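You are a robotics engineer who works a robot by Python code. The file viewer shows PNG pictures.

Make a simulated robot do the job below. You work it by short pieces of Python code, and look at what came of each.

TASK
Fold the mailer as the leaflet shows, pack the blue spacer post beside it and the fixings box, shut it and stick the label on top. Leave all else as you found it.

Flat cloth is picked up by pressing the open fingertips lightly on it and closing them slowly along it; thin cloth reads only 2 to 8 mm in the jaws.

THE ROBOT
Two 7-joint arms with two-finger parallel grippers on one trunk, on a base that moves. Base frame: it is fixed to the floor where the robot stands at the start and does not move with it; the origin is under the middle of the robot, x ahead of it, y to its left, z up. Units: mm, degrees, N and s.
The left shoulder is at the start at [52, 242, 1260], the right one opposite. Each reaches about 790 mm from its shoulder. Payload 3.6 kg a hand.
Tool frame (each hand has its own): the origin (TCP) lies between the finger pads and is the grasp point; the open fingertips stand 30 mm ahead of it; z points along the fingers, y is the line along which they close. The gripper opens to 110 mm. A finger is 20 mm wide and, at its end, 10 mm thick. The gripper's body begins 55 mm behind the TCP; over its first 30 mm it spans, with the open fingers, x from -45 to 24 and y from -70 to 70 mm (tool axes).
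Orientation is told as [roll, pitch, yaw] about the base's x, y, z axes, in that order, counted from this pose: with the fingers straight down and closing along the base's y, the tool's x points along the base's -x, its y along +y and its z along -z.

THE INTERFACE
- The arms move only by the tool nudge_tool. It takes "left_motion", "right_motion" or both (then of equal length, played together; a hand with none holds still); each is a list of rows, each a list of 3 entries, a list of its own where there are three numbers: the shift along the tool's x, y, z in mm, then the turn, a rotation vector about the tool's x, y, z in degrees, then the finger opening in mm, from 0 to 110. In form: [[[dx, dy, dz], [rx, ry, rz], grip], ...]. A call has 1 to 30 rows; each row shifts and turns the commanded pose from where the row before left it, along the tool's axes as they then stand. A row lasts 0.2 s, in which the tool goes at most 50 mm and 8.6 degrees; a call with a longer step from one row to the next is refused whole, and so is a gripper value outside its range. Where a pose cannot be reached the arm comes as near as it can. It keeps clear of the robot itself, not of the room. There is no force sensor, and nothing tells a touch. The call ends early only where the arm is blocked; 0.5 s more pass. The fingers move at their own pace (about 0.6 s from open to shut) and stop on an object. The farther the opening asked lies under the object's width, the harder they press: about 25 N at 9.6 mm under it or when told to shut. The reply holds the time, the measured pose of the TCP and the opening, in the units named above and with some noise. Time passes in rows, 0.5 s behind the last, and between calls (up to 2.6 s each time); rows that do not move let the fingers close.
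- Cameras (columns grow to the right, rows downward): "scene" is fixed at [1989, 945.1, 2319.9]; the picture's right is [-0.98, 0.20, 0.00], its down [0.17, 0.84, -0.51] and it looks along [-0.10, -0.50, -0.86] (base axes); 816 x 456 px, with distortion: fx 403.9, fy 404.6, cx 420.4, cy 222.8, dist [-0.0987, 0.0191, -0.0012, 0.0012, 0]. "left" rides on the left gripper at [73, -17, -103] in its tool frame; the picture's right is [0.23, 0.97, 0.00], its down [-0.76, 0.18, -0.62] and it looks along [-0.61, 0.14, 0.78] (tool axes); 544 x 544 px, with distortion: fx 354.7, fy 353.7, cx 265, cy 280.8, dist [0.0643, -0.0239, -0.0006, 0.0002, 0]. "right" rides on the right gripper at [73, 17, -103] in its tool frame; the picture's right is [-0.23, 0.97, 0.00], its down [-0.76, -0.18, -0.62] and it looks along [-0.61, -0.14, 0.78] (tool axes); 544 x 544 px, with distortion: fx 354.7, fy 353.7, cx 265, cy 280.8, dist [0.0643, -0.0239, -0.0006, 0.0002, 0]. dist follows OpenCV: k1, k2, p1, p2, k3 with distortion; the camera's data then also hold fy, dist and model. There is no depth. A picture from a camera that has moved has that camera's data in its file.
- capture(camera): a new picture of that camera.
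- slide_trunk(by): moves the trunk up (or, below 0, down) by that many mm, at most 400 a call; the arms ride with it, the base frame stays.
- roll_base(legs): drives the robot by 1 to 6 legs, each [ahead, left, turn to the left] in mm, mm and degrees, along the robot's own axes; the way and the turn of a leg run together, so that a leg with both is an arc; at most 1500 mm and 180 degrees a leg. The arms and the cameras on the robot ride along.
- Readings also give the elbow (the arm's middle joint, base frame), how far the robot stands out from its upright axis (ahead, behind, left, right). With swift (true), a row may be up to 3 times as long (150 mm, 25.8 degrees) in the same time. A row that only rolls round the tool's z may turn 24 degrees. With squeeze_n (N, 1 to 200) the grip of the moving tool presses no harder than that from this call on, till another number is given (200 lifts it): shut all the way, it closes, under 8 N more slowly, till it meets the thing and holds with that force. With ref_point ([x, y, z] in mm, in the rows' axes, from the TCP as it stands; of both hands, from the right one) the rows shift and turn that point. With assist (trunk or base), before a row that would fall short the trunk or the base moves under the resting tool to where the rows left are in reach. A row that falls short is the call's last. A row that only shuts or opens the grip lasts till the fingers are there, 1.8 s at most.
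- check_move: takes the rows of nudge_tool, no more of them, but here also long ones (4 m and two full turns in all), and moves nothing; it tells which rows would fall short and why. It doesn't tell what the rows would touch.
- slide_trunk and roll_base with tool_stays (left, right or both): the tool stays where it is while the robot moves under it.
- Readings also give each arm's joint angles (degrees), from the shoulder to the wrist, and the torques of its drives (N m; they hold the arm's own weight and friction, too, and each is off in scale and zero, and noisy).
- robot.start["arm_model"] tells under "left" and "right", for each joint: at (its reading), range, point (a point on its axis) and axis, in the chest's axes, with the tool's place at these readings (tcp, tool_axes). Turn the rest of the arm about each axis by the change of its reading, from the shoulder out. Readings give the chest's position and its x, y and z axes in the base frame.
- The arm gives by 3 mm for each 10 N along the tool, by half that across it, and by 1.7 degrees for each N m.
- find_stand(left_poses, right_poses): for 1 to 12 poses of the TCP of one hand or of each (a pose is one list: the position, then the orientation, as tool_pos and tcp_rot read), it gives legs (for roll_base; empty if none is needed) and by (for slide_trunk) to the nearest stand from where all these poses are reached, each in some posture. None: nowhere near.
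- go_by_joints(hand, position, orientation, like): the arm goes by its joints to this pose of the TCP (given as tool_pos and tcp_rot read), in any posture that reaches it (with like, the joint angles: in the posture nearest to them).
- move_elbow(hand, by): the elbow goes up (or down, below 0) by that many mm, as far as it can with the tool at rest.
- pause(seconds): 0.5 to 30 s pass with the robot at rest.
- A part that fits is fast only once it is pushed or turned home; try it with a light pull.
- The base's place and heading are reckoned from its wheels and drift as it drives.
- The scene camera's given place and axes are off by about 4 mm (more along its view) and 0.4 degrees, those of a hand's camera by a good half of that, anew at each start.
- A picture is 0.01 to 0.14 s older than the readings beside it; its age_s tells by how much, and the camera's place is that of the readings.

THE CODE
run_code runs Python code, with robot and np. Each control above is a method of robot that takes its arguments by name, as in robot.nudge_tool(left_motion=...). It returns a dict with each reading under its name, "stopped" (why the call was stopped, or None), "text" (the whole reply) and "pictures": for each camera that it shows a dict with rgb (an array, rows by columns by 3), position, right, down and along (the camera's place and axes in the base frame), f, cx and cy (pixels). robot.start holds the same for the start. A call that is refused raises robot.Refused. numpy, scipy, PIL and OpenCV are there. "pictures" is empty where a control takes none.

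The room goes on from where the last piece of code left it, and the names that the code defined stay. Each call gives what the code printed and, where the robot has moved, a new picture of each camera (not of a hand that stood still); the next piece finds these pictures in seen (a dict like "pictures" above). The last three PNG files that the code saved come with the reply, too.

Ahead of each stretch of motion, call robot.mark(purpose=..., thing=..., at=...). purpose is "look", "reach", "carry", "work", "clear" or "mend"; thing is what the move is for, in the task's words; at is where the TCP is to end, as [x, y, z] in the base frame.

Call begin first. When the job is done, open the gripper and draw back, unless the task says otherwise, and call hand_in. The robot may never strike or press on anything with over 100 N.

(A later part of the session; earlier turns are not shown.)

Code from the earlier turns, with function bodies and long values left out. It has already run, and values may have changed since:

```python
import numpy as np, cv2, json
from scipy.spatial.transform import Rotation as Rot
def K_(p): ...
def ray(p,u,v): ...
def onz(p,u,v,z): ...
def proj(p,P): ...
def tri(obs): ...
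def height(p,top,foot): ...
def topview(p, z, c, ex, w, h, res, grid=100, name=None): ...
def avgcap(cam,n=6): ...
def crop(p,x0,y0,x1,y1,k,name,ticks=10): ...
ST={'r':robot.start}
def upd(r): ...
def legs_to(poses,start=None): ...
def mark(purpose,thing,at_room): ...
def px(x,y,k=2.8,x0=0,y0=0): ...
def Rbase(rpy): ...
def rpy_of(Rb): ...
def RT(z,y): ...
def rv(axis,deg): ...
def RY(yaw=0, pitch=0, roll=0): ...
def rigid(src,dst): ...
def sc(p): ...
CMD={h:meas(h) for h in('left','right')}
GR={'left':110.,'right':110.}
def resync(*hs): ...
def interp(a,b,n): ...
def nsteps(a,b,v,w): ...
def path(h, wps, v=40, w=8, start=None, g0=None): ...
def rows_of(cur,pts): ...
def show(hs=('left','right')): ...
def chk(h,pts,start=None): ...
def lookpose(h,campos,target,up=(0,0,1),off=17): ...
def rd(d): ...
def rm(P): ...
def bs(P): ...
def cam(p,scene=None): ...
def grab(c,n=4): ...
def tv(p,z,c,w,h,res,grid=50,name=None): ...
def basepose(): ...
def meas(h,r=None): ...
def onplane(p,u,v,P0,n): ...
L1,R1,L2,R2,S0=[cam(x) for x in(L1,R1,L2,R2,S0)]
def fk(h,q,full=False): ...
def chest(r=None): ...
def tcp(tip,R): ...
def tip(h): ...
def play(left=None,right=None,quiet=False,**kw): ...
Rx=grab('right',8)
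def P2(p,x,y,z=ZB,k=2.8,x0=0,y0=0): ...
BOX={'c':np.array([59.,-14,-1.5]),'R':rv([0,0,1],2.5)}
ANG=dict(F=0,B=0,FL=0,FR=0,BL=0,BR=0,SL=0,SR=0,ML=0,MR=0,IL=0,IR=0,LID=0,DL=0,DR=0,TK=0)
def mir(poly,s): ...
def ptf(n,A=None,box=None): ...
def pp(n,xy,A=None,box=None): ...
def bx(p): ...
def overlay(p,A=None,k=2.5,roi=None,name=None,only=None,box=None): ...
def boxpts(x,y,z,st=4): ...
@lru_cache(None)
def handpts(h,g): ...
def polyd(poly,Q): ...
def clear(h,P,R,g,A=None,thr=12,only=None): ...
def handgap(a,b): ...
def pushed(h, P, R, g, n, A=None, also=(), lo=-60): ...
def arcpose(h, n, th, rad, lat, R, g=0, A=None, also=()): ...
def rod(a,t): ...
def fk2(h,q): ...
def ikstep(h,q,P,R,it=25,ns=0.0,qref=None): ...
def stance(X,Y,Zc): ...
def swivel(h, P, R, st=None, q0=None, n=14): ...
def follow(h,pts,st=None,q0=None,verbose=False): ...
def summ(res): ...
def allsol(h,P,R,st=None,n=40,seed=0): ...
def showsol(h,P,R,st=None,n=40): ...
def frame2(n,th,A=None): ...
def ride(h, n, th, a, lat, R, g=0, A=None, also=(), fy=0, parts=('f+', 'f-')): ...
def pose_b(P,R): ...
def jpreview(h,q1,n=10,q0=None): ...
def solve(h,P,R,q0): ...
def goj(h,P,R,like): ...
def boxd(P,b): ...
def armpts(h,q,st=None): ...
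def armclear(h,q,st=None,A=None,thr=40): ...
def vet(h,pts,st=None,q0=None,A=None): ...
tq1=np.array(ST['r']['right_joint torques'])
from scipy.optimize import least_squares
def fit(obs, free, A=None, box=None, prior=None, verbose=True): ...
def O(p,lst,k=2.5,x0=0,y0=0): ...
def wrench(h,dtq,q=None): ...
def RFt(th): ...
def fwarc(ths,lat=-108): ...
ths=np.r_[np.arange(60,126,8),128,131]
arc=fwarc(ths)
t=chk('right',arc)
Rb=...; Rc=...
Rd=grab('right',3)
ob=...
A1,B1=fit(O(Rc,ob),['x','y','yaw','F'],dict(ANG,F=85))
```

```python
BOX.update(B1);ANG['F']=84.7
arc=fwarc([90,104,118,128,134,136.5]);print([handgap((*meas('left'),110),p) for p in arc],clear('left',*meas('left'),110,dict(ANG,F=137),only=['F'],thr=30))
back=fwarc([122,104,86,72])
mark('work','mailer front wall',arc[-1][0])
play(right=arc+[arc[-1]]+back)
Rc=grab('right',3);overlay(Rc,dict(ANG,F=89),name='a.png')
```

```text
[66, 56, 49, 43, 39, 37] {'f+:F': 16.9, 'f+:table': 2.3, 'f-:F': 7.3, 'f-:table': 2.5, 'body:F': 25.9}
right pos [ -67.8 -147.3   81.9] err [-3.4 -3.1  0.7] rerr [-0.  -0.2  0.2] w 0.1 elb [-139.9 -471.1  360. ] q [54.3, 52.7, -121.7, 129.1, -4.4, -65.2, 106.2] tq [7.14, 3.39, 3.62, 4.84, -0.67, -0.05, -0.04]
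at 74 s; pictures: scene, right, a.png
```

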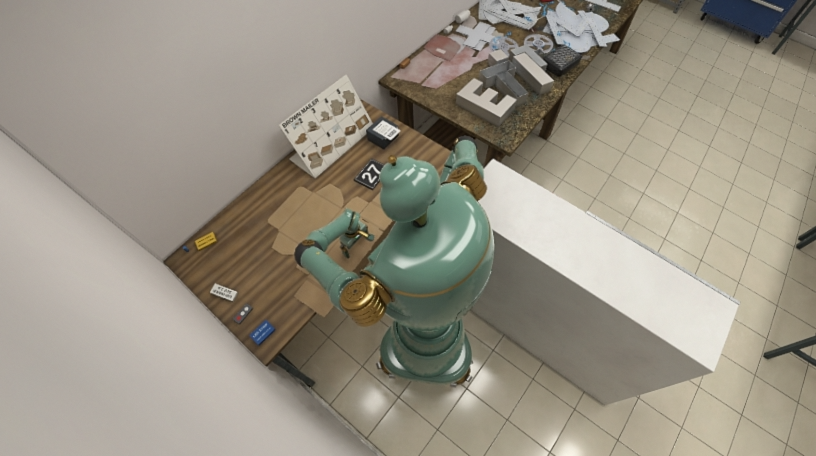

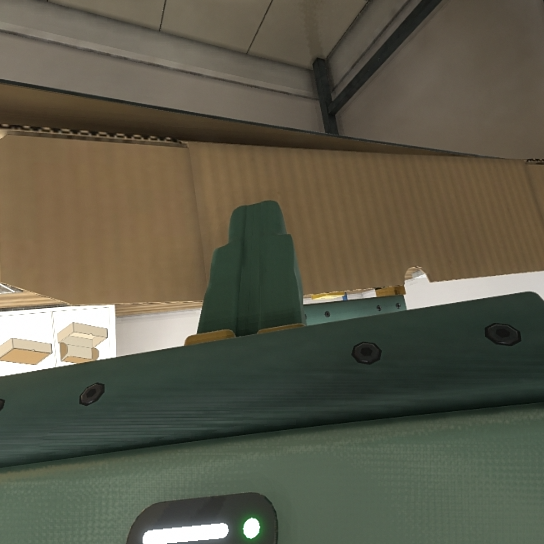

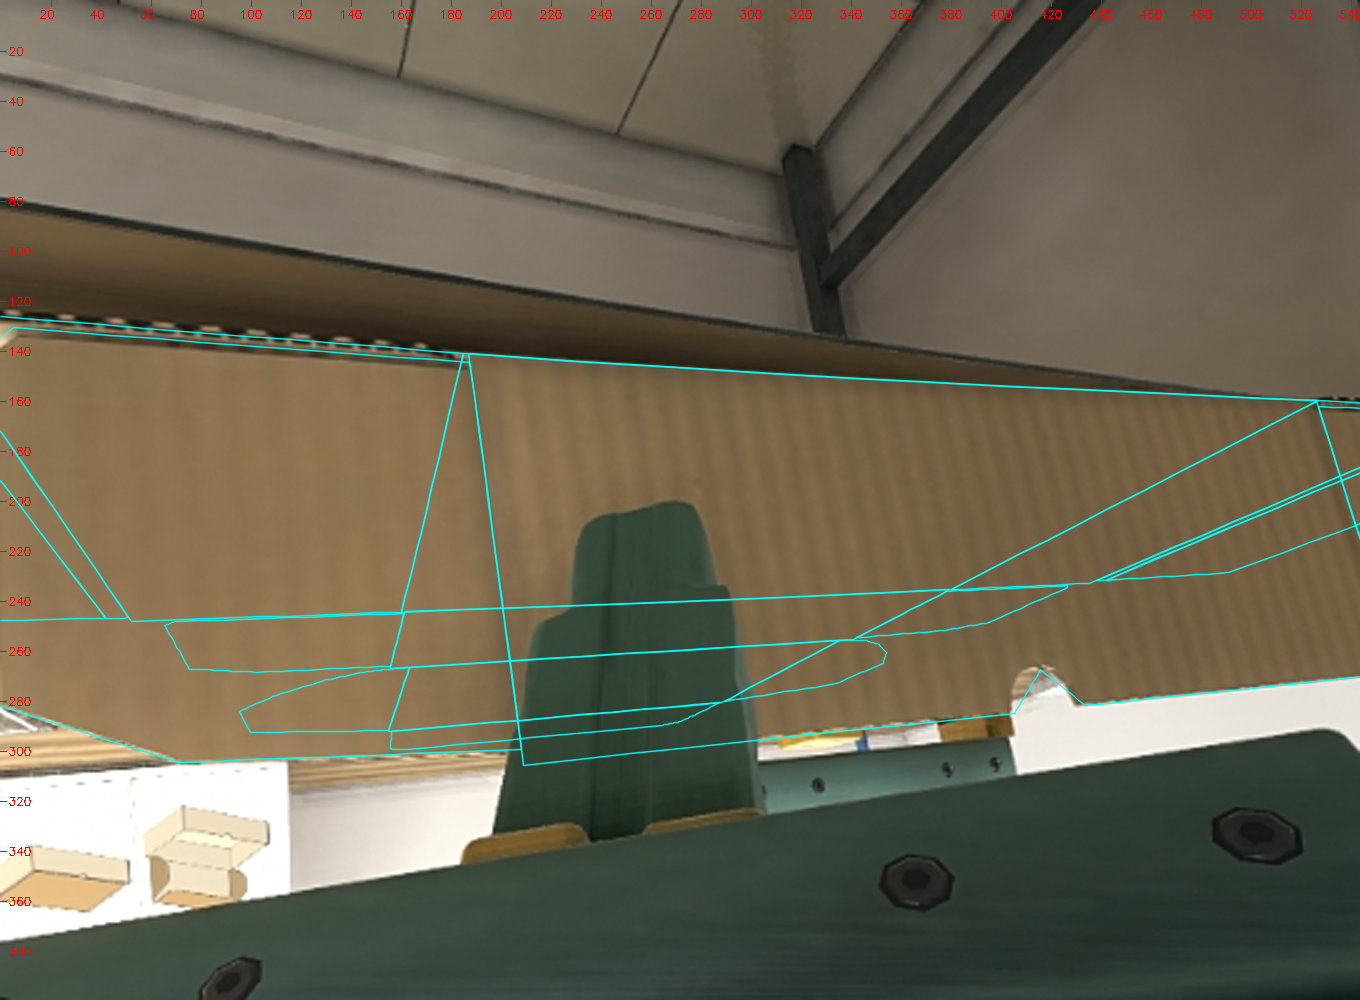

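```python
ANG['F']=89
print('edge',P2(Rx,20,22,-3),P2(Rx,250,31,-3),P2(L1,1060,157,-3),P2(L1,1500,278,-3),P2(L1,600,24,-3),P2(R1,10,108,-3),P2(R1,380,3,-3),P2(L2,1230,243,-3),P2(L2,1500,318,-3),P2(L2,400,20,-3))
def RZ(z,camdir):
    z=np.array(z,float);z/=np.linalg.norm(z);x=np.array(camdir,float);x-=z*(x@z);x/=np.linalg.norm(x);return np.stack([x,np.cross(z,x),z],1)
BOXs=dict(BOX);BOX.update(c=np.array([42.,-15,-1.5]),R=np.eye(3))
def Lpose(phi):
    rho=np.interp(phi,[0,70,88,112],[160,160,128,74]);Y=np.interp(phi,[0,60,88,112],[166,160,110,108])
    t=bx([87+rho*np.cos(np.radians(phi)),Y,rho*np.sin(np.radians(phi))])
    z=[np.interp(phi,[10,35,70,100,130],v) for v in([0.35,0.1,-0.36,-0.42,-0.3],[-0.82,-0.92,-0.84,-0.72,-0.62],[-0.45,-0.35,-0.38,-0.55,-0.72])]
    cd=[np.interp(phi,[10,60,110],v) for v in([0,0.5,1],[0,0,0],[1,1,0.5])]
    R=RZ(z,cd);return tcp(t,R),R,0
for st in [(-338,0,430),(-338,0,380),(-298,0,430)]:
    c,C=stance(*st);P0=np.array([42,-15,30.]);q0=ikstep('left',ST['r']['left_joint angles'],C.T@(P0-c),C.T@RY(0),40)[0]
    pts=path('left',[([42,-15,130],RY(0),110),([130,170,170],RY(45,0,-25),0),(Lpose(14)[0]+[-20,60,10],Lpose(14)[1],0)],start=(P0,RY(0)))+[Lpose(f) for f in range(14,136,6)]
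    print(st,vet('left',pts,stance(*st),q0))
res=follow('left',pts,stance(*st),q0,verbose=True)
BOX.update(BOXs)
```

```text
edge [  -0.7 -379.1   -3. ] [  -1.2 -331.    -3. ] [ -1.5 258.5  -3. ] [ -0.3 447.6  -3. ] [-1.6 83.4 -3. ] [  -1.5 -435.7   -3. ] [  -0.2 -288.9   -3. ] [ -4.6 258.5  -3. ] [ -3.5 334.3  -3. ] [-2.5 58.2 -3. ]
(-338, 0, 430) maxerr 0.0 margin 27 (j4) elbY 245..476 elbZ 263..424 qend [  78.   39. -103.   87.  -72.   63.  -19.] {'wall': 11}
(-338, 0, 380) maxerr 0.0 margin 23 (j4) elbY 253..486 elbZ 236..405 qend [  85.   43. -104.   95.  -72.   64.  -13.] {'wall': 1}
(-298, 0, 430) maxerr 0.0 margin 18 (j4) elbY 244..493 elbZ 265..423 qend [  81.   43. -110.   97.  -70.   55.  -13.] {'wall': -6}
[ 42.  -15.   63.3] e 0.0 elb [ 70.6 244.4 378.5] q [  89.    5. -116.  103. -126.   77.  -99.]
[ 42.  -15.   96.7] e 0.0 elb [ 73.3 249.2 400.6] q [  93.    6. -114.  107. -123.   80. -100.]
[ 42. -15. 130.] e 0.0 elb [ 74.3 253.7 422.6] q [  97.    7. -111.  109. -120.   83. -101.]
[ 54.6  11.4 135.7] e 0.0 elb [ 70.1 294.  423.1] q [  97.   15. -111.  114. -123.   80.  -95.]
[ 67.1  37.9 141.4] e 0.0 elb [ 60.9 333.2 422.7] q [  97.   22. -110.  118. -126.   78.  -91.]
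[ 79.7  64.3 147.1] e 0.0 elb [ 46.8 370.4 421.2] q [  97.   29. -110.  121. -128.   76.  -87.]
[ 92.3  90.7 152.9] e 0.0 elb [ 28.6 404.8 419.1] q [  96.   36. -109.  123. -130.   74.  -83.]
[104.9 117.1 158.6] e 0.0 elb [  7.2 435.5 416.4] q [  96.   43. -108.  125. -132.   71.  -80.]
[117.4 143.6 164.3] e 0.0 elb [-16.4 462.  413.7] q [  95.   50. -106.  126. -132.   68.  -78.]
[130. 170. 170.] e 0.0 elb [-40.5 483.8 411.3] q [  93.   56. -105.  126. -133.   65.  -75.]
[141.4 175.9 160. ] e 0.0 elb [-47.7 488.7 401.9] q [  90.   57. -103.  122. -126.   59.  -76.]
[152.7 181.8 150.1] e 0.0 elb [-53.1 491.6 392.9] q [  87.   58. -101.  117. -118.   54.  -77.]
[164.1 187.7 140.1] e 0.0 elb [-56.8 493.  383.8] q [  84.   59.  -99.  112. -109.   49.  -79.]
[175.4 193.6 130.1] e 0.0 elb [-59.3 492.8 374.1] q [  81.   59.  -97.  107. -100.   46.  -83.]
[186.8 199.5 120.2] e 0.0 elb [-60.8 491.3 363.1] q [ 77.  58. -95. 102. -90.  43. -88.]
[198.1 205.4 110.2] e 0.0 elb [-61.7 488.3 350.5] q [ 73.  57. -91.  96. -80.  43. -93.]
[209.5 211.3 100.2] e 0.0 elb [-62.2 483.8 336.4] q [ 68.  56. -88.  90. -71.  43. -99.]
[220.8 217.2  90.2] e 0.0 elb [-62.1 477.5 321.4] q [  64.   54.  -84.   84.  -63.   45. -104.]
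[232.2 223.1  80.3] e 0.0 elb [-61.2 469.4 306.3] q [  60.   52.  -80.   77.  -56.   47. -108.]
[243.5 229.   70.3] e 0.0 elb [-59.2 459.2 291.5] q [  57.   49.  -77.   71.  -50.   50. -111.]
[254.9 234.9  60.3] e 0.0 elb [-55.9 446.7 277.3] q [  55.   46.  -74.   63.  -46.   54. -114.]
[274.9 174.9  50.3] e 0.0 elb [-31.4 410.3 264.6] q [  56.   38.  -76.   60.  -47.   49. -110.]
[271.7 175.2  65.7] e 0.0 elb [-26.8 411.6 271.9] q [  58.   38.  -77.   59.  -47.   55. -110.]
[267.  175.4  80.4] e 0.0 elb [-22.9 412.7 278.6] q [  60.   38.  -78.   58.  -47.   61. -109.]
[260.7 175.4  94.3] e 0.0 elb [-19.7 413.8 284.6] q [  62.   39.  -79.   58.  -47.   67. -109.]
[253.2 175.1 107.8] e 0.0 elb [-15.7 415.3 292.9] q [  64.   39.  -80.   58.  -48.   72. -108.]
[244.7 174.5 120.7] e 0.0 elb [-10.4 416.2 303.3] q [  67.   39.  -83.   58.  -50.   77. -106.]
[234.9 173.6 132.4] e 0.0 elb [ -5.6 416.3 312.6] q [  69.   39.  -85.   59.  -52.   82. -105.]
[224.  172.6 142.6] e 0.0 elb [ -1.3 415.7 320.9] q [  72.   39.  -87.   59.  -54.   87. -104.]
[212.  168.  151.3] e 0.0 elb [  3.  414.  327.7] q [  74.   39.  -89.   60.  -56.   92. -103.]
[199.1 156.5 158.4] e 0.0 elb [  7.9 409.8 332.9] q [  75.   38.  -91.   62.  -57.   95. -100.]
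[182.3 145.  157.7] e 0.0 elb [  5.8 414.8 336.4] q [ 76.  39. -92.  67. -58.  91. -92.]
[165.2 133.6 151.8] e 0.0 elb [  2.6 420.4 338.6] q [ 76.  40. -93.  73. -58.  86. -82.]
[150.1 122.1 144. ] e 0.0 elb [  2.  422.  340.2] q [ 77.  40. -95.  78. -59.  82. -72.]
[137.1 117.4 132.7] e 0.0 elb [  1.6 422.9 341. ] q [ 77.  41. -97.  81. -59.  79. -63.]
[126.8 116.1 119.2] e 0.0 elb [  2.2 422.2 341.1] q [  77.   40. -100.   82.  -60.   77.  -55.]
[118.9 115.  105. ] e 0.0 elb [  1.5 422.9 340.8] q [  78.   41. -102.   84.  -61.   73.  -45.]
[113.6 113.9  90.6] e 0.0 elb [  1.  423.3 340.2] q [  78.   41. -104.   86.  -62.   68.  -36.]
[107.3 113.2  84.4] e 0.0 elb [ -0.5 426.5 342.9] q [  78.   41. -105.   89.  -64.   64.  -29.]
[ 99.8 112.6  81.7] e 0.0 elb [ -1.9 430.6 347.9] q [  79.   42. -107.   93.  -66.   60.  -23.]
[ 92.7 111.9  78.2] e 0.0 elb [ -2.6 433.3 352.6] q [  81.   43. -109.   96.  -69.   56.  -16.]
[ 86.6 111.7  73.4] e 0.0 elb [ -3.7 434.7 352.5] q [  81.   43. -110.   97.  -70.   55.  -13.]
at 74 s; pictures: none, as the robot has not moved
```

```python
resync('right')
pL,RLm=meas('left')
# rigid move of the blank: from (63.7,-14.8,4.9) to (42,-15,0), with a little extra for slip
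Rd_=rv([0,0,1],-5.5);tgt=np.array([41.,-15,0])+Rd_@(pL-[63.7,-14.8,0]);tgt[2]=24
pl=[(CMD['left'][0],CMD['left'][1],110)]*2+path('left',[(tgt,Rd_@CMD['left'][1],110)],v=5,w=1.2)
pr=path('right',[([-95,-170,150],RY(25,32),50),([-55,-215,200],RY(5,8),110)],v=30,w=6)
print(chk('right',pr),vet('right',pr),[handgap(a,b) for a,b in zip(pl,pr)])
mark('work','mailer',tgt)
if play(pl,pr):
    r=upd(robot.slide_trunk(by=-80,tool_stays='both'));show();print(chest()[0])
    Rc=grab('right',3);overlay(Rc,name='a.png',box={'c':np.array([42.,-15,-1.5]),'R':np.eye(3)})
```

```text
right hand would fall short: row 3, 4, 5, 6, 7, 8, 9 (row 3: joint 4 at its end (1 is at the shoulder); short by 15.0 mm and 3.0 degrees; another posture of the arm reaches the last pose; with assist the robot looks for a place from which the rows are in reach) maxerr 49.5 margin 0 (j4) elbY -497..-480 elbZ 372..450 qend [  77.   61. -104.  143.   82.  -95.  111.] {} [75, 83, 92, 77, 77, 80, 87]
EXTRA {'right hand out of reach, approached as far as the arm can': 'row 3 (row 3: joint 4 at its end (1 is at the shoulder); short by 16.0 mm and 3.0 degrees)'}
left pos [ 64.3 -17.4  30.1] err [22.7  0.2  6.1] rerr [ 0.1 -0.4  5.7] w 109.8 elb [ -5.1 212.6 381.1] q [72.8, -1.6, -119.2, 69.1, -121.4, 66.6, -117.3] tq [3.57, -2.6, -0.32, 3.1, 0.72, -0.09, -0.32]
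right pos [ -88.3 -167.   135.5] err [-33.3  48.  -64.5] rerr [  7.5 -25.3  21.7] w 49.8 elb [-153.2 -489.2  383.7] q [56.9, 57.9, -118.4, 143.8, 16.4, -81.6, 106.5] tq [6.53, 2.7, 2.6, 4.77, -0.57, -0.18, 0.05]
left pos [ 64.2 -17.4  30.1] err [22.6  0.3  6.1] rerr [ 0.1 -0.4  5.7] w 109.8 elb [ -5.1 212.6 381.1] q [72.8, -1.6, -119.3, 69.1, -121.4, 66.5, -117.3] tq [3.2, -2.52, -0.1, 3.0, 0.83, -0.13, -0.33]
right pos [ -88.5 -168.1  134.3] err [-33.5  46.9 -65.7] rerr [  7.6 -25.4  21.7] w 49.8 elb [-153.2 -489.2  383.7] q [56.8, 57.9, -118.4, 143.5, 16.2, -81.2, 106.3] tq [6.6, 3.75, 3.37, 4.84, -0.58, 0.01, -0.07]
[-314.1    3.2  509.7]
at 75 s; pictures: scene, right, a.png
```

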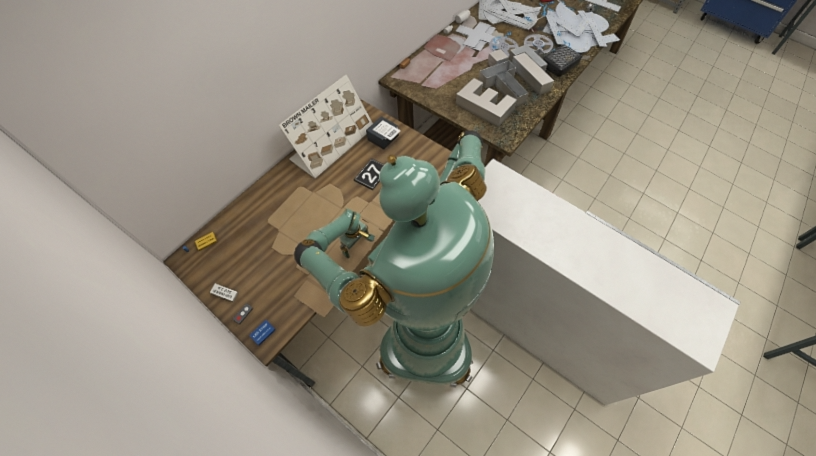

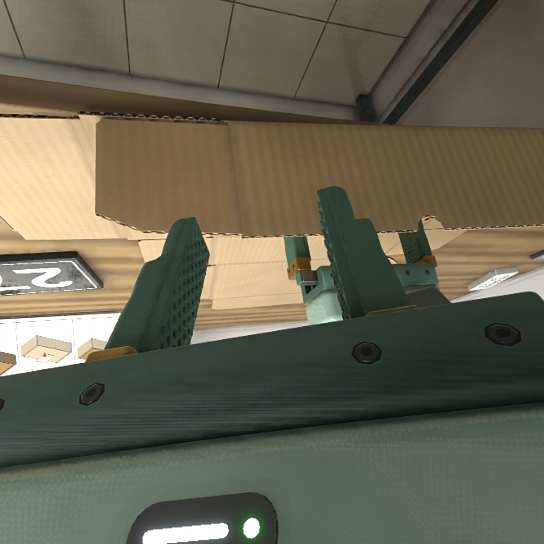

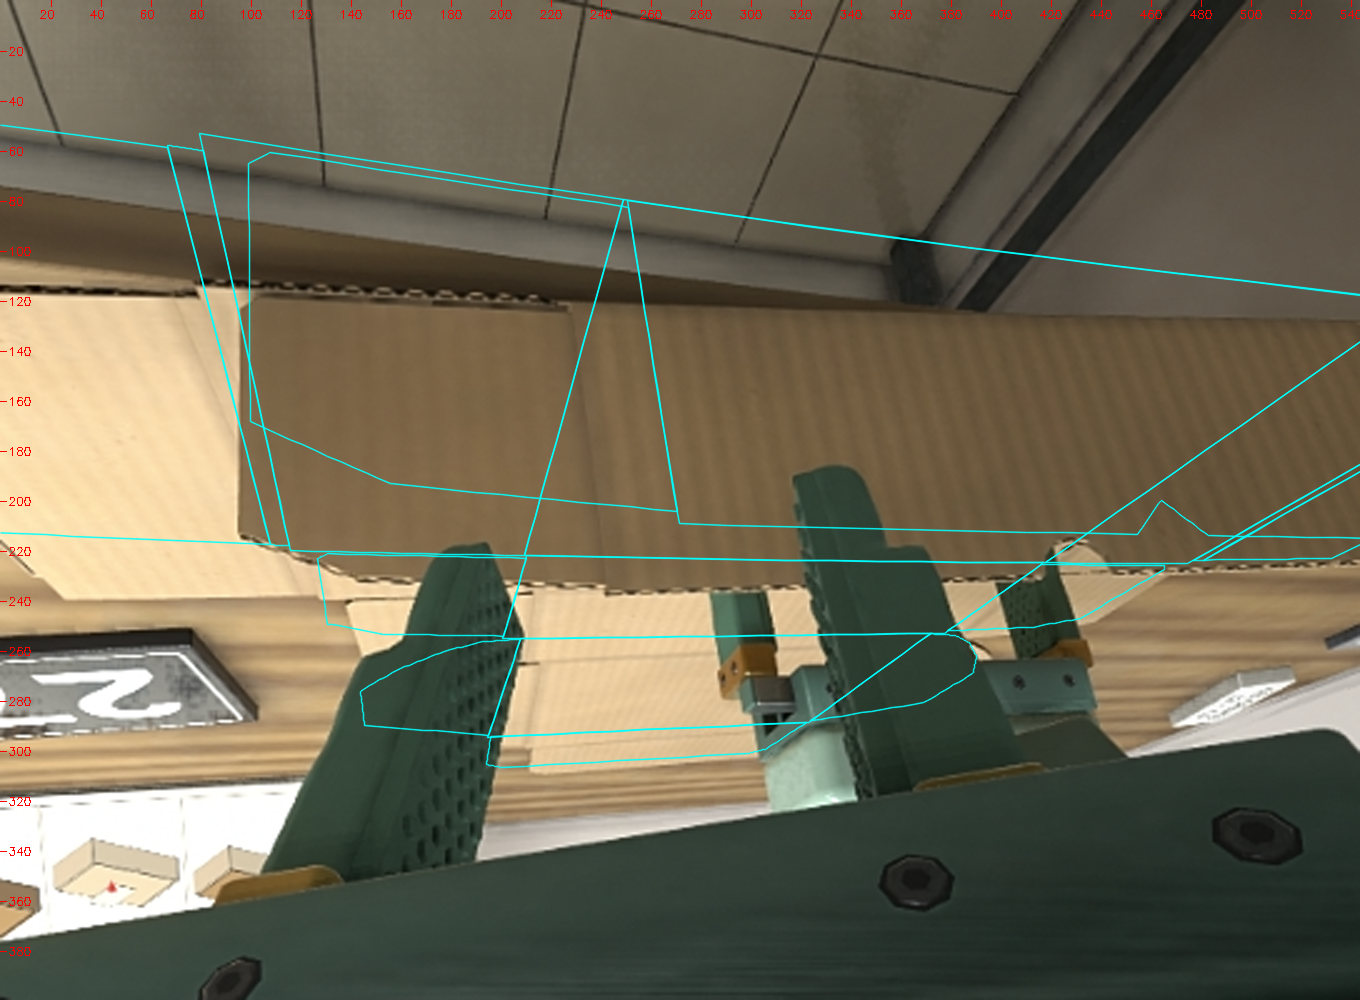

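```python
print(r['text'][-300:])
def play(left=None,right=None,quiet=False,check=True,**kw):
    P={h:list(x) for h,x in(('left',left),('right',right)) if x}
    n=max(len(x) for x in P.values())
    for h in P: P[h]+=[P[h][-1]]*(n-len(P[h]))
    for i in range(0,n,30):
        args={h+'_motion':rows_of(CMD[h],P[h][i:i+30]) for h in P}
        if check:
            t=robot.check_move(**args)['text']
            if not t.startswith('every'): print('NOT RUN at',i,t);return False
        r=upd(robot.nudge_tool(**args,**kw))
        for h in P:
            e=P[h][min(i+30,n)-1];CMD[h]=(e[0],e[1]);GR[h]=e[2]
        extra={k:v for k,v in r.items() if k not in robot.start and 'allow a turn' not in k}
        if extra or r.get('stopped'):
            print('EXTRA',extra);show();resync()
            for h in P: GR[h]=r[h+'_width']
            return False
    if not quiet: show(P)
    return True
resync('right');GR['right']=50.;CMD['left']=pl[2][:2]
pl=[(CMD['left'][0],CMD['left'][1],110)]*1+path('left',[(tgt,Rd_@RLm,110)],v=4,w=1.0)
pr=path('right',[([-50,-185,145],RY(15,18),110),([-15,-205,142],RY(3,4),110)],v=25,w=6)
print(vet('right',pr),[handgap(a,b) for a,b in zip(pl,pr)],[clear('right',*p) for p in pr])
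mark('work','mailer',tgt)
if play(pl,pr):
    r=upd(robot.slide_trunk(by=-80,tool_stays='both'));show();print(chest()[0],r['text'][-200:])
    Rc=grab('right',3);overlay(Rc,name='a.png',box={'c':np.array([42.,-15,-1.5]),'R':np.eye(3)})
```

```text
ached as far as the arm can: row 1
trunk travel left (down, up): [-405.0, 358.0]
robot x, y, heading: [1823.5, 434.3, -51.0]
stands out: [457.0, 304.0, 304.0, 563.0]
chest position: [1841.1, 417.6, 1292.7]
chest axes: [[0.6304, -0.7732, -0.0692], [0.7751, 0.6319, -0.0001], [0.0438, -0.0536, 0.9976]]
maxerr 0.0 margin 1 (j4) elbY -487..-468 elbZ 391..432 qend [  75.   52. -107.  127.   81.  -85.  104.] {} [71, 66, 65, 66, 71, 64] [{}, {}, {}, {}, {}, {}, {}, {}]
STOPPED stopped in row 5 (left hand): the arm was blocked; the commanded pose is now the measured one
EXTRA {'stopped in row 5 (left hand)': 'the arm was blocked; the commanded pose is now the measured one'}
left pos [ 57.2 -18.9  30. ] err [15.6 -1.2  6. ] rerr [ 0.1 -0.   3.1] w 109.9 elb [ -6.2 212.7 380.8] q [73.2, -1.4, -119.9, 70.9, -121.7, 66.3, -117.7] tq [13.28, -2.05, 4.47, 0.84, -0.05, -0.01, 0.0]
right pos [ -60.4 -180.6  142.6] err [-45.4  24.4   0.6] rerr [  3.7 -18.   14.7] w 109.9 elb [-123.9 -480.2  400.2] q [64.1, 55.3, -110.9, 141.5, 45.8, -87.4, 108.0] tq [8.18, 3.01, 4.56, 3.9, -0.49, 0.04, 0.03]
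at 77 s; pictures: scene, right, left
```

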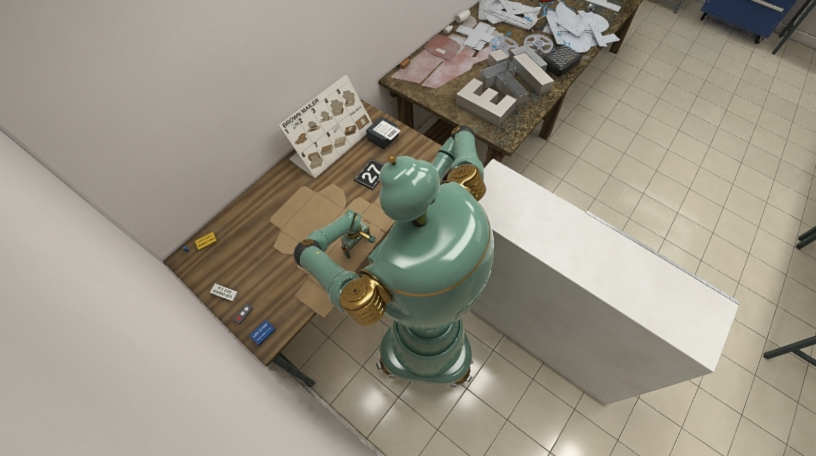

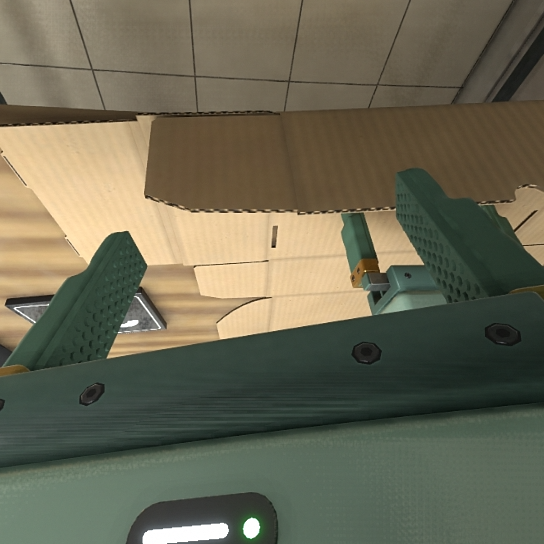

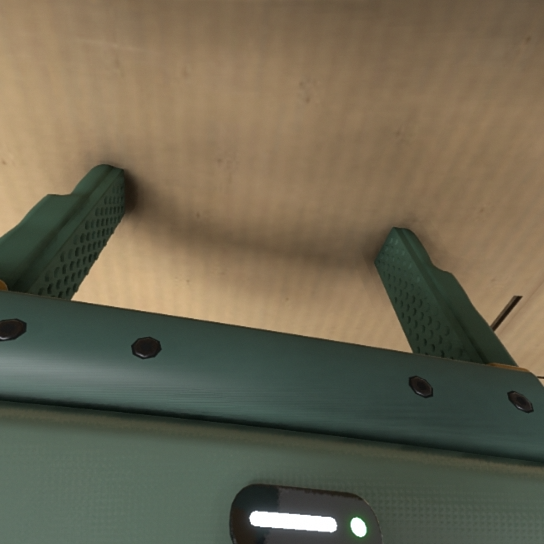

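```python
Rc=grab('right',3)
ob=[('floor',(27.7,-125.7,1),(275.3,226)),('floor',(63,-125.7,1),(274.3,247.5)),('F',(-174,-130,-1),(298,211.5)),('F',(-174,-11,-1),(513.5,198)),('FR',(-155.5,-211,-1),(145,195)),('BR',(155.5,-211,1),(201,293)),('floor',(-87,-131),(280,111))]
A1,B1=fit([(Rc,n,xy,np.array(uv,float)) for n,xy,uv in ob],['x','y','yaw'])
BOX.update(B1)
pL,RLm=meas('left');yaw=Rot.from_matrix(BOX['R']).as_euler('xyz',degrees=True)[2]
Rd_=rv([0,0,1],-yaw-0.7);tgt=np.array([40.,-15,0])+Rd_@(pL-BOX['c']*[1,1,0]);tgt[2]=25.5
pl=path('left',[(pL*[1,1,0]+[0,0,25.5],None,110,3),(tgt,Rd_@RLm,110)],v=4,w=1.0)
pr=path('right',[([-15,-205,142],RY(3,4),110)],v=15,w=4)
mark('work','mailer',tgt)
if play(pl,pr):
    r=upd(robot.slide_trunk(by=-80,tool_stays='both'));show();print(chest()[0],r['text'][-200:])
    Rc=grab('right',3);overlay(Rc,name='a.png',box={'c':np.array([42.,-15,-1.5]),'R':np.eye(3)})
```

```text
{'x': 56.8, 'y': -14.8, 'yaw': 4.0} res [1.1 0.7 0.8 2.4 1.4 1.6 2.4]
left pos [ 41.6 -18.8  29.5] err [1.6 0.3 4. ] rerr [-0.1 -0.6  0.3] w 109.8 elb [ -7.5 215.7 386.5] q [73.8, -1.1, -121.4, 75.1, -123.9, 65.7, -117.0] tq [8.35, -1.67, 2.2, 1.16, 0.37, 0.18, -0.08]
right pos [ -14.9 -203.8  141.2] err [ 0.1  1.2 -0.8] rerr [-0.2  0.3  0.1] w 109.9 elb [ -95.7 -467.3  431.4] q [73.9, 52.3, -105.6, 126.9, 81.5, -86.5, 103.9] tq [11.13, 1.46, 5.73, 2.36, -0.13, -0.08, 0.09]
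left pos [ 39.5 -18.6  29.4] err [-0.6  0.5  3.9] rerr [ 0.1 -0.3  0.2] w 110.1 elb [ 33.3 233.7 356.9] q [87.2, 2.9, -118.2, 92.9, -124.3, 73.5, -110.8] tq [10.13, -0.73, 2.81, 0.08, -0.03, -0.13, -0.02]
right pos [ -14.2 -203.4  141.9] err [ 0.8  1.6 -0.1] rerr [-0.3  0.2  0.2] w 109.9 elb [ -81.5 -486.3  390.3] q [88.3, 56.4, -103.4, 139.1, 95.9, -95.8, 111.4] tq [9.72, 0.83, 5.75, 1.59, -0.14, 0.06, -0.06]
[-292.3    2.4  430.1] ng: [1823.5, 434.4, -51.0]
stands out: [444.0, 304.0, 308.0, 553.0]
chest position: [1854.2, 400.2, 1213.1]
chest axes: [[0.6268, -0.769, -0.1256], [0.7751, 0.6318, 0.0001], [0.0792, -0.0974, 0.9921]]
at 80 s; pictures: scene, right, left, a.png
```

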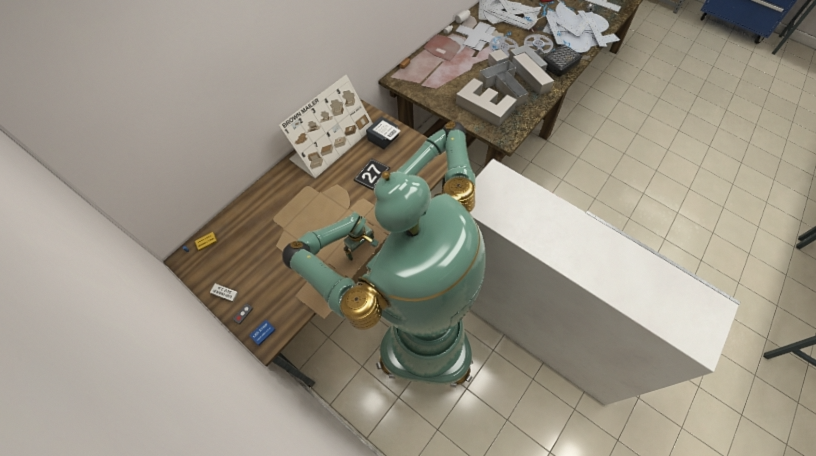

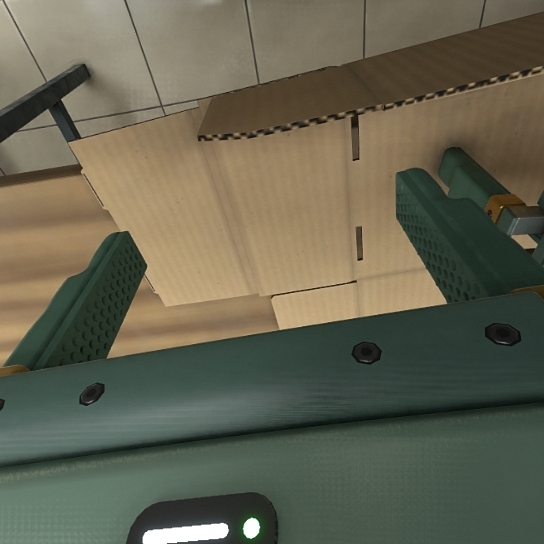

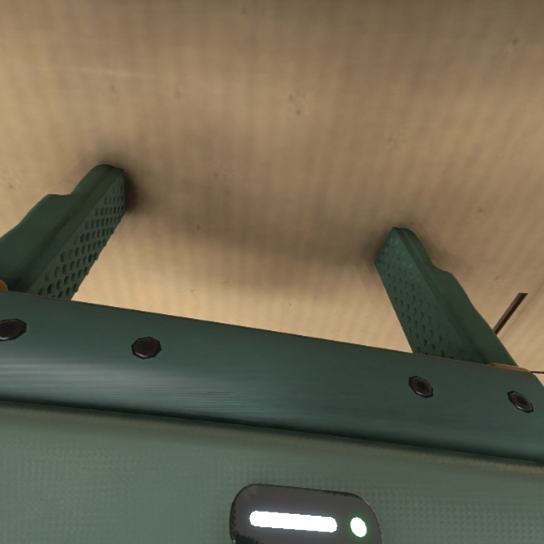

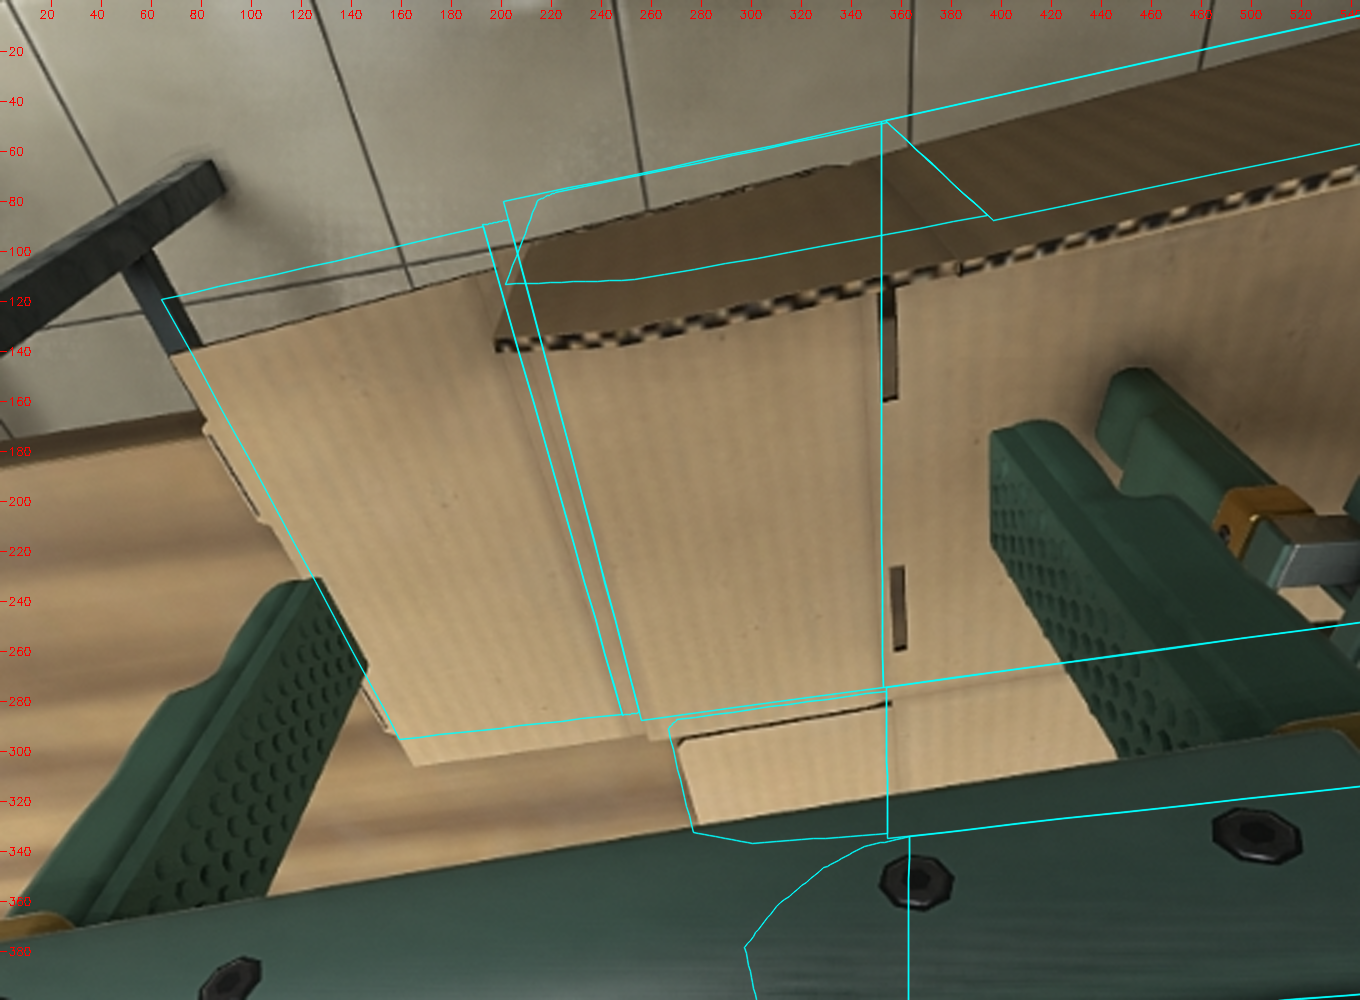

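```python
ob=[('floor',(27.7,-125.7,1),(897,566)),('floor',(63,-125.7,1),(901,650)),('floor',(-28,-125.7,1),(891,401)),('floor',(88,-130.5,1),(890,704)),('IR',(-79.8,-311.5,1),(170,356)),('IR',(79.8,-311.5,1),(414,766)),('SR',(87,-220,1),(650,740)),('F',(-174,-130,0),(961,269)),('FR',(-155.5,-211,0),(497,346))]
A1,B1=fit(O(Rc,ob),['x','y','yaw','F']);BOX.update(B1)
print('edge',P2(Rc,5,466,-3.5,2.5),P2(Rc,200,434,-3.5,2.5),P2(Rc,5,442,-3.5,2.5))
def bxi(p): return BOX['R'].T@(np.array(p,float)-BOX['c'])
print(bxi([-2,-150,0]),bxi([-2,120,0]))
crop(Rc,0,130,130,230,8,'a.png')
```

```text
{'x': 44.4, 'y': -16.6, 'yaw': 2.0, 'F': 88.7} res [0.1 0.2 0.3 0.3 1.5 0.8 0.1 1.  2. ]
edge [  -2.1 -396.3   -3.5] [  -2.2 -337.2   -3.5] [  -8.7 -391.4   -3.5]
[ -51.1 -131.7    1.5] [-41.6 138.1   1.5]
at 80 s; pictures: a.png
```

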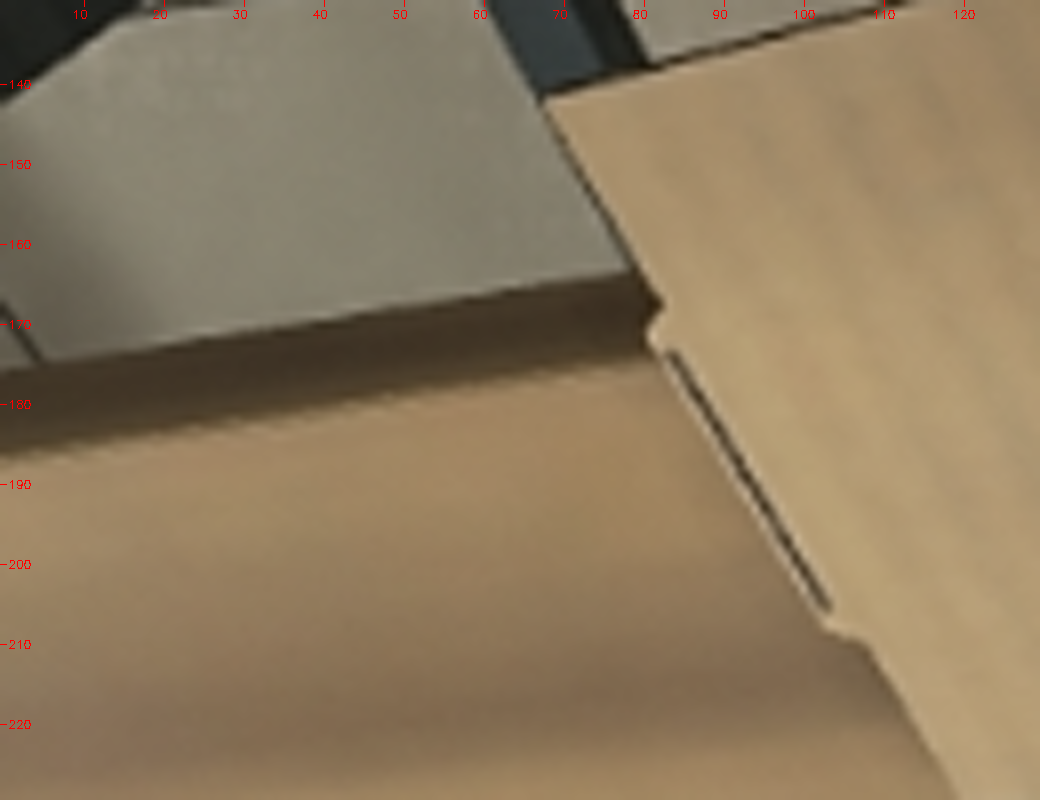

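```python
ANG['F']=88.7;BOX['c'][2]=-2.0;ZT=-3.5
resync('right');GR['right']=110.
def Lpose(phi):
    rho=np.interp(phi,[0,70,88,112],[163,160,128,74]);Y=np.interp(phi,[0,60,88,112],[164,158,110,108])
    t=bx([87+rho*np.cos(np.radians(phi)),Y,rho*np.sin(np.radians(phi))])
    z=[np.interp(phi,[10,35,70,100,130],v) for v in([0.38,0.1,-0.36,-0.42,-0.3],[-0.82,-0.92,-0.84,-0.72,-0.62],[-0.42,-0.35,-0.38,-0.55,-0.72])]
    cd=[np.interp(phi,[10,60,110],v) for v in([0,0.5,1],[0,0,0],[1,1,0.5])]
    R=RZ(z,cd);return tcp(t,R),R,0
RH=Lpose(10)[1];PH=tcp([268,222,45],RH)
pl=path('left',[([48,-15,62],RY(2),110,18),([130,40,100],RY(30,5,-5),60),([215,160,105],RZ([0.25,-0.45,-0.85],[0.3,-1,0.3]),0),(PH,RH,0)],v=35,w=8)
pr=[(*CMD['right'],110)]*7+path('right',[([-17,-60,140],RY(0),110),([-19,-39,115],RY(0),110),([-19,-39,40],RY(0),110)],v=25)
n=max(len(pl),len(pr));print(len(pl),len(pr))
print(vet('left',pl));print(vet('right',pr))
print([handgap(pl[min(i,len(pl)-1)],pr[min(i,len(pr)-1)]) for i in range(n)])
print([clear('left',*p) for p in pl]);print([clear('right',*p,thr=8) for p in pr])
print(chk('left',pl),chk('right',pr))
```

```text
23 18
maxerr 0.0 margin 27 (j2) elbY 238..447 elbZ 250..395 qend [  51.   38.  -56.   52.  -62.   61. -113.] {'wall': 40}
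maxerr 0.0 margin 5 (j4) elbY -482..-317 elbZ 307..390 qend [  75.   19. -107.  113.   88.  -92.  128.] {}
[56, 57, 62, 81, 86, 97, 114, 108, 107, 109, 107, 110, 117, 133, 150, 160, 171, 182, 204, 226, 248, 270, 292]
[{'f+:floor': 8.6, 'f+:table': 10.1, 'f-:floor': 8.6, 'f-:table': 10.1}, {}, {}, {}, {}, {}, {}, {}, {}, {}, {}, {}, {}, {}, {}, {}, {}, {}, {}, {}, {}, {}, {}]
[{}, {}, {}, {}, {}, {}, {}, {}, {}, {}, {}, {}, {}, {}, {}, {}, {}, {}]
every row is in reach right hand would fall short: row 11, 12, 13, 14, 15, 16 (row 11: the arm would meet the other arm; short by 9.0 mm and 0.0 degrees; the last pose is in reach with the trunk moved by 200.0 mm; with assist the robot looks for a place from which the rows are in reach)
at 80 s; pictures: scene
```

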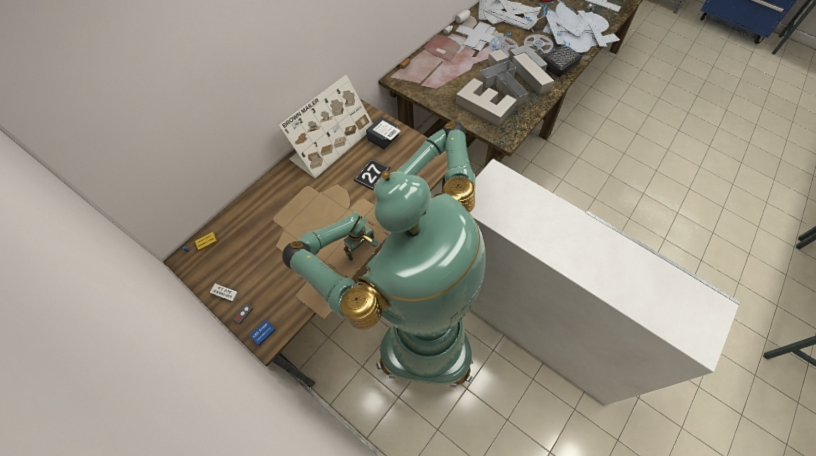

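```python
mark('reach','mailer back wall',PH)
if play(pl,pr):
    print(armclear('left',ST['r']['left_joint angles'],thr=99))
    La=grab('left',3);overlay(La,name='a.png');Ra=grab('right',3);overlay(Ra,name='b.png')
```

```text
left pos [255.1 248.2  58.9] err [-1.5  1.5  1.3] rerr [-0.1  0.1 -0.3] w 0.1 elb [-82.9 419.9 250.5] q [50.4, 38.6, -56.2, 53.4, -62.2, 60.6, -112.5] tq [14.35, 5.63, 4.43, 3.19, 0.55, 0.28, 0.01]
right pos [-19.5 -39.5  39. ] err [-0.5 -0.5 -1. ] rerr [0.1 0.1 0.1] w 109.9 elb [   6.1 -319.5  308.8] q [75.7, 19.7, -107.3, 113.5, 88.3, -91.8, 127.4] tq [12.12, -1.6, 6.78, 2.55, -0.16, 0.02, 0.02]
{'wall': 67, 'table': 72}
at 86 s; pictures: scene, right, left, a.png, b.png
```

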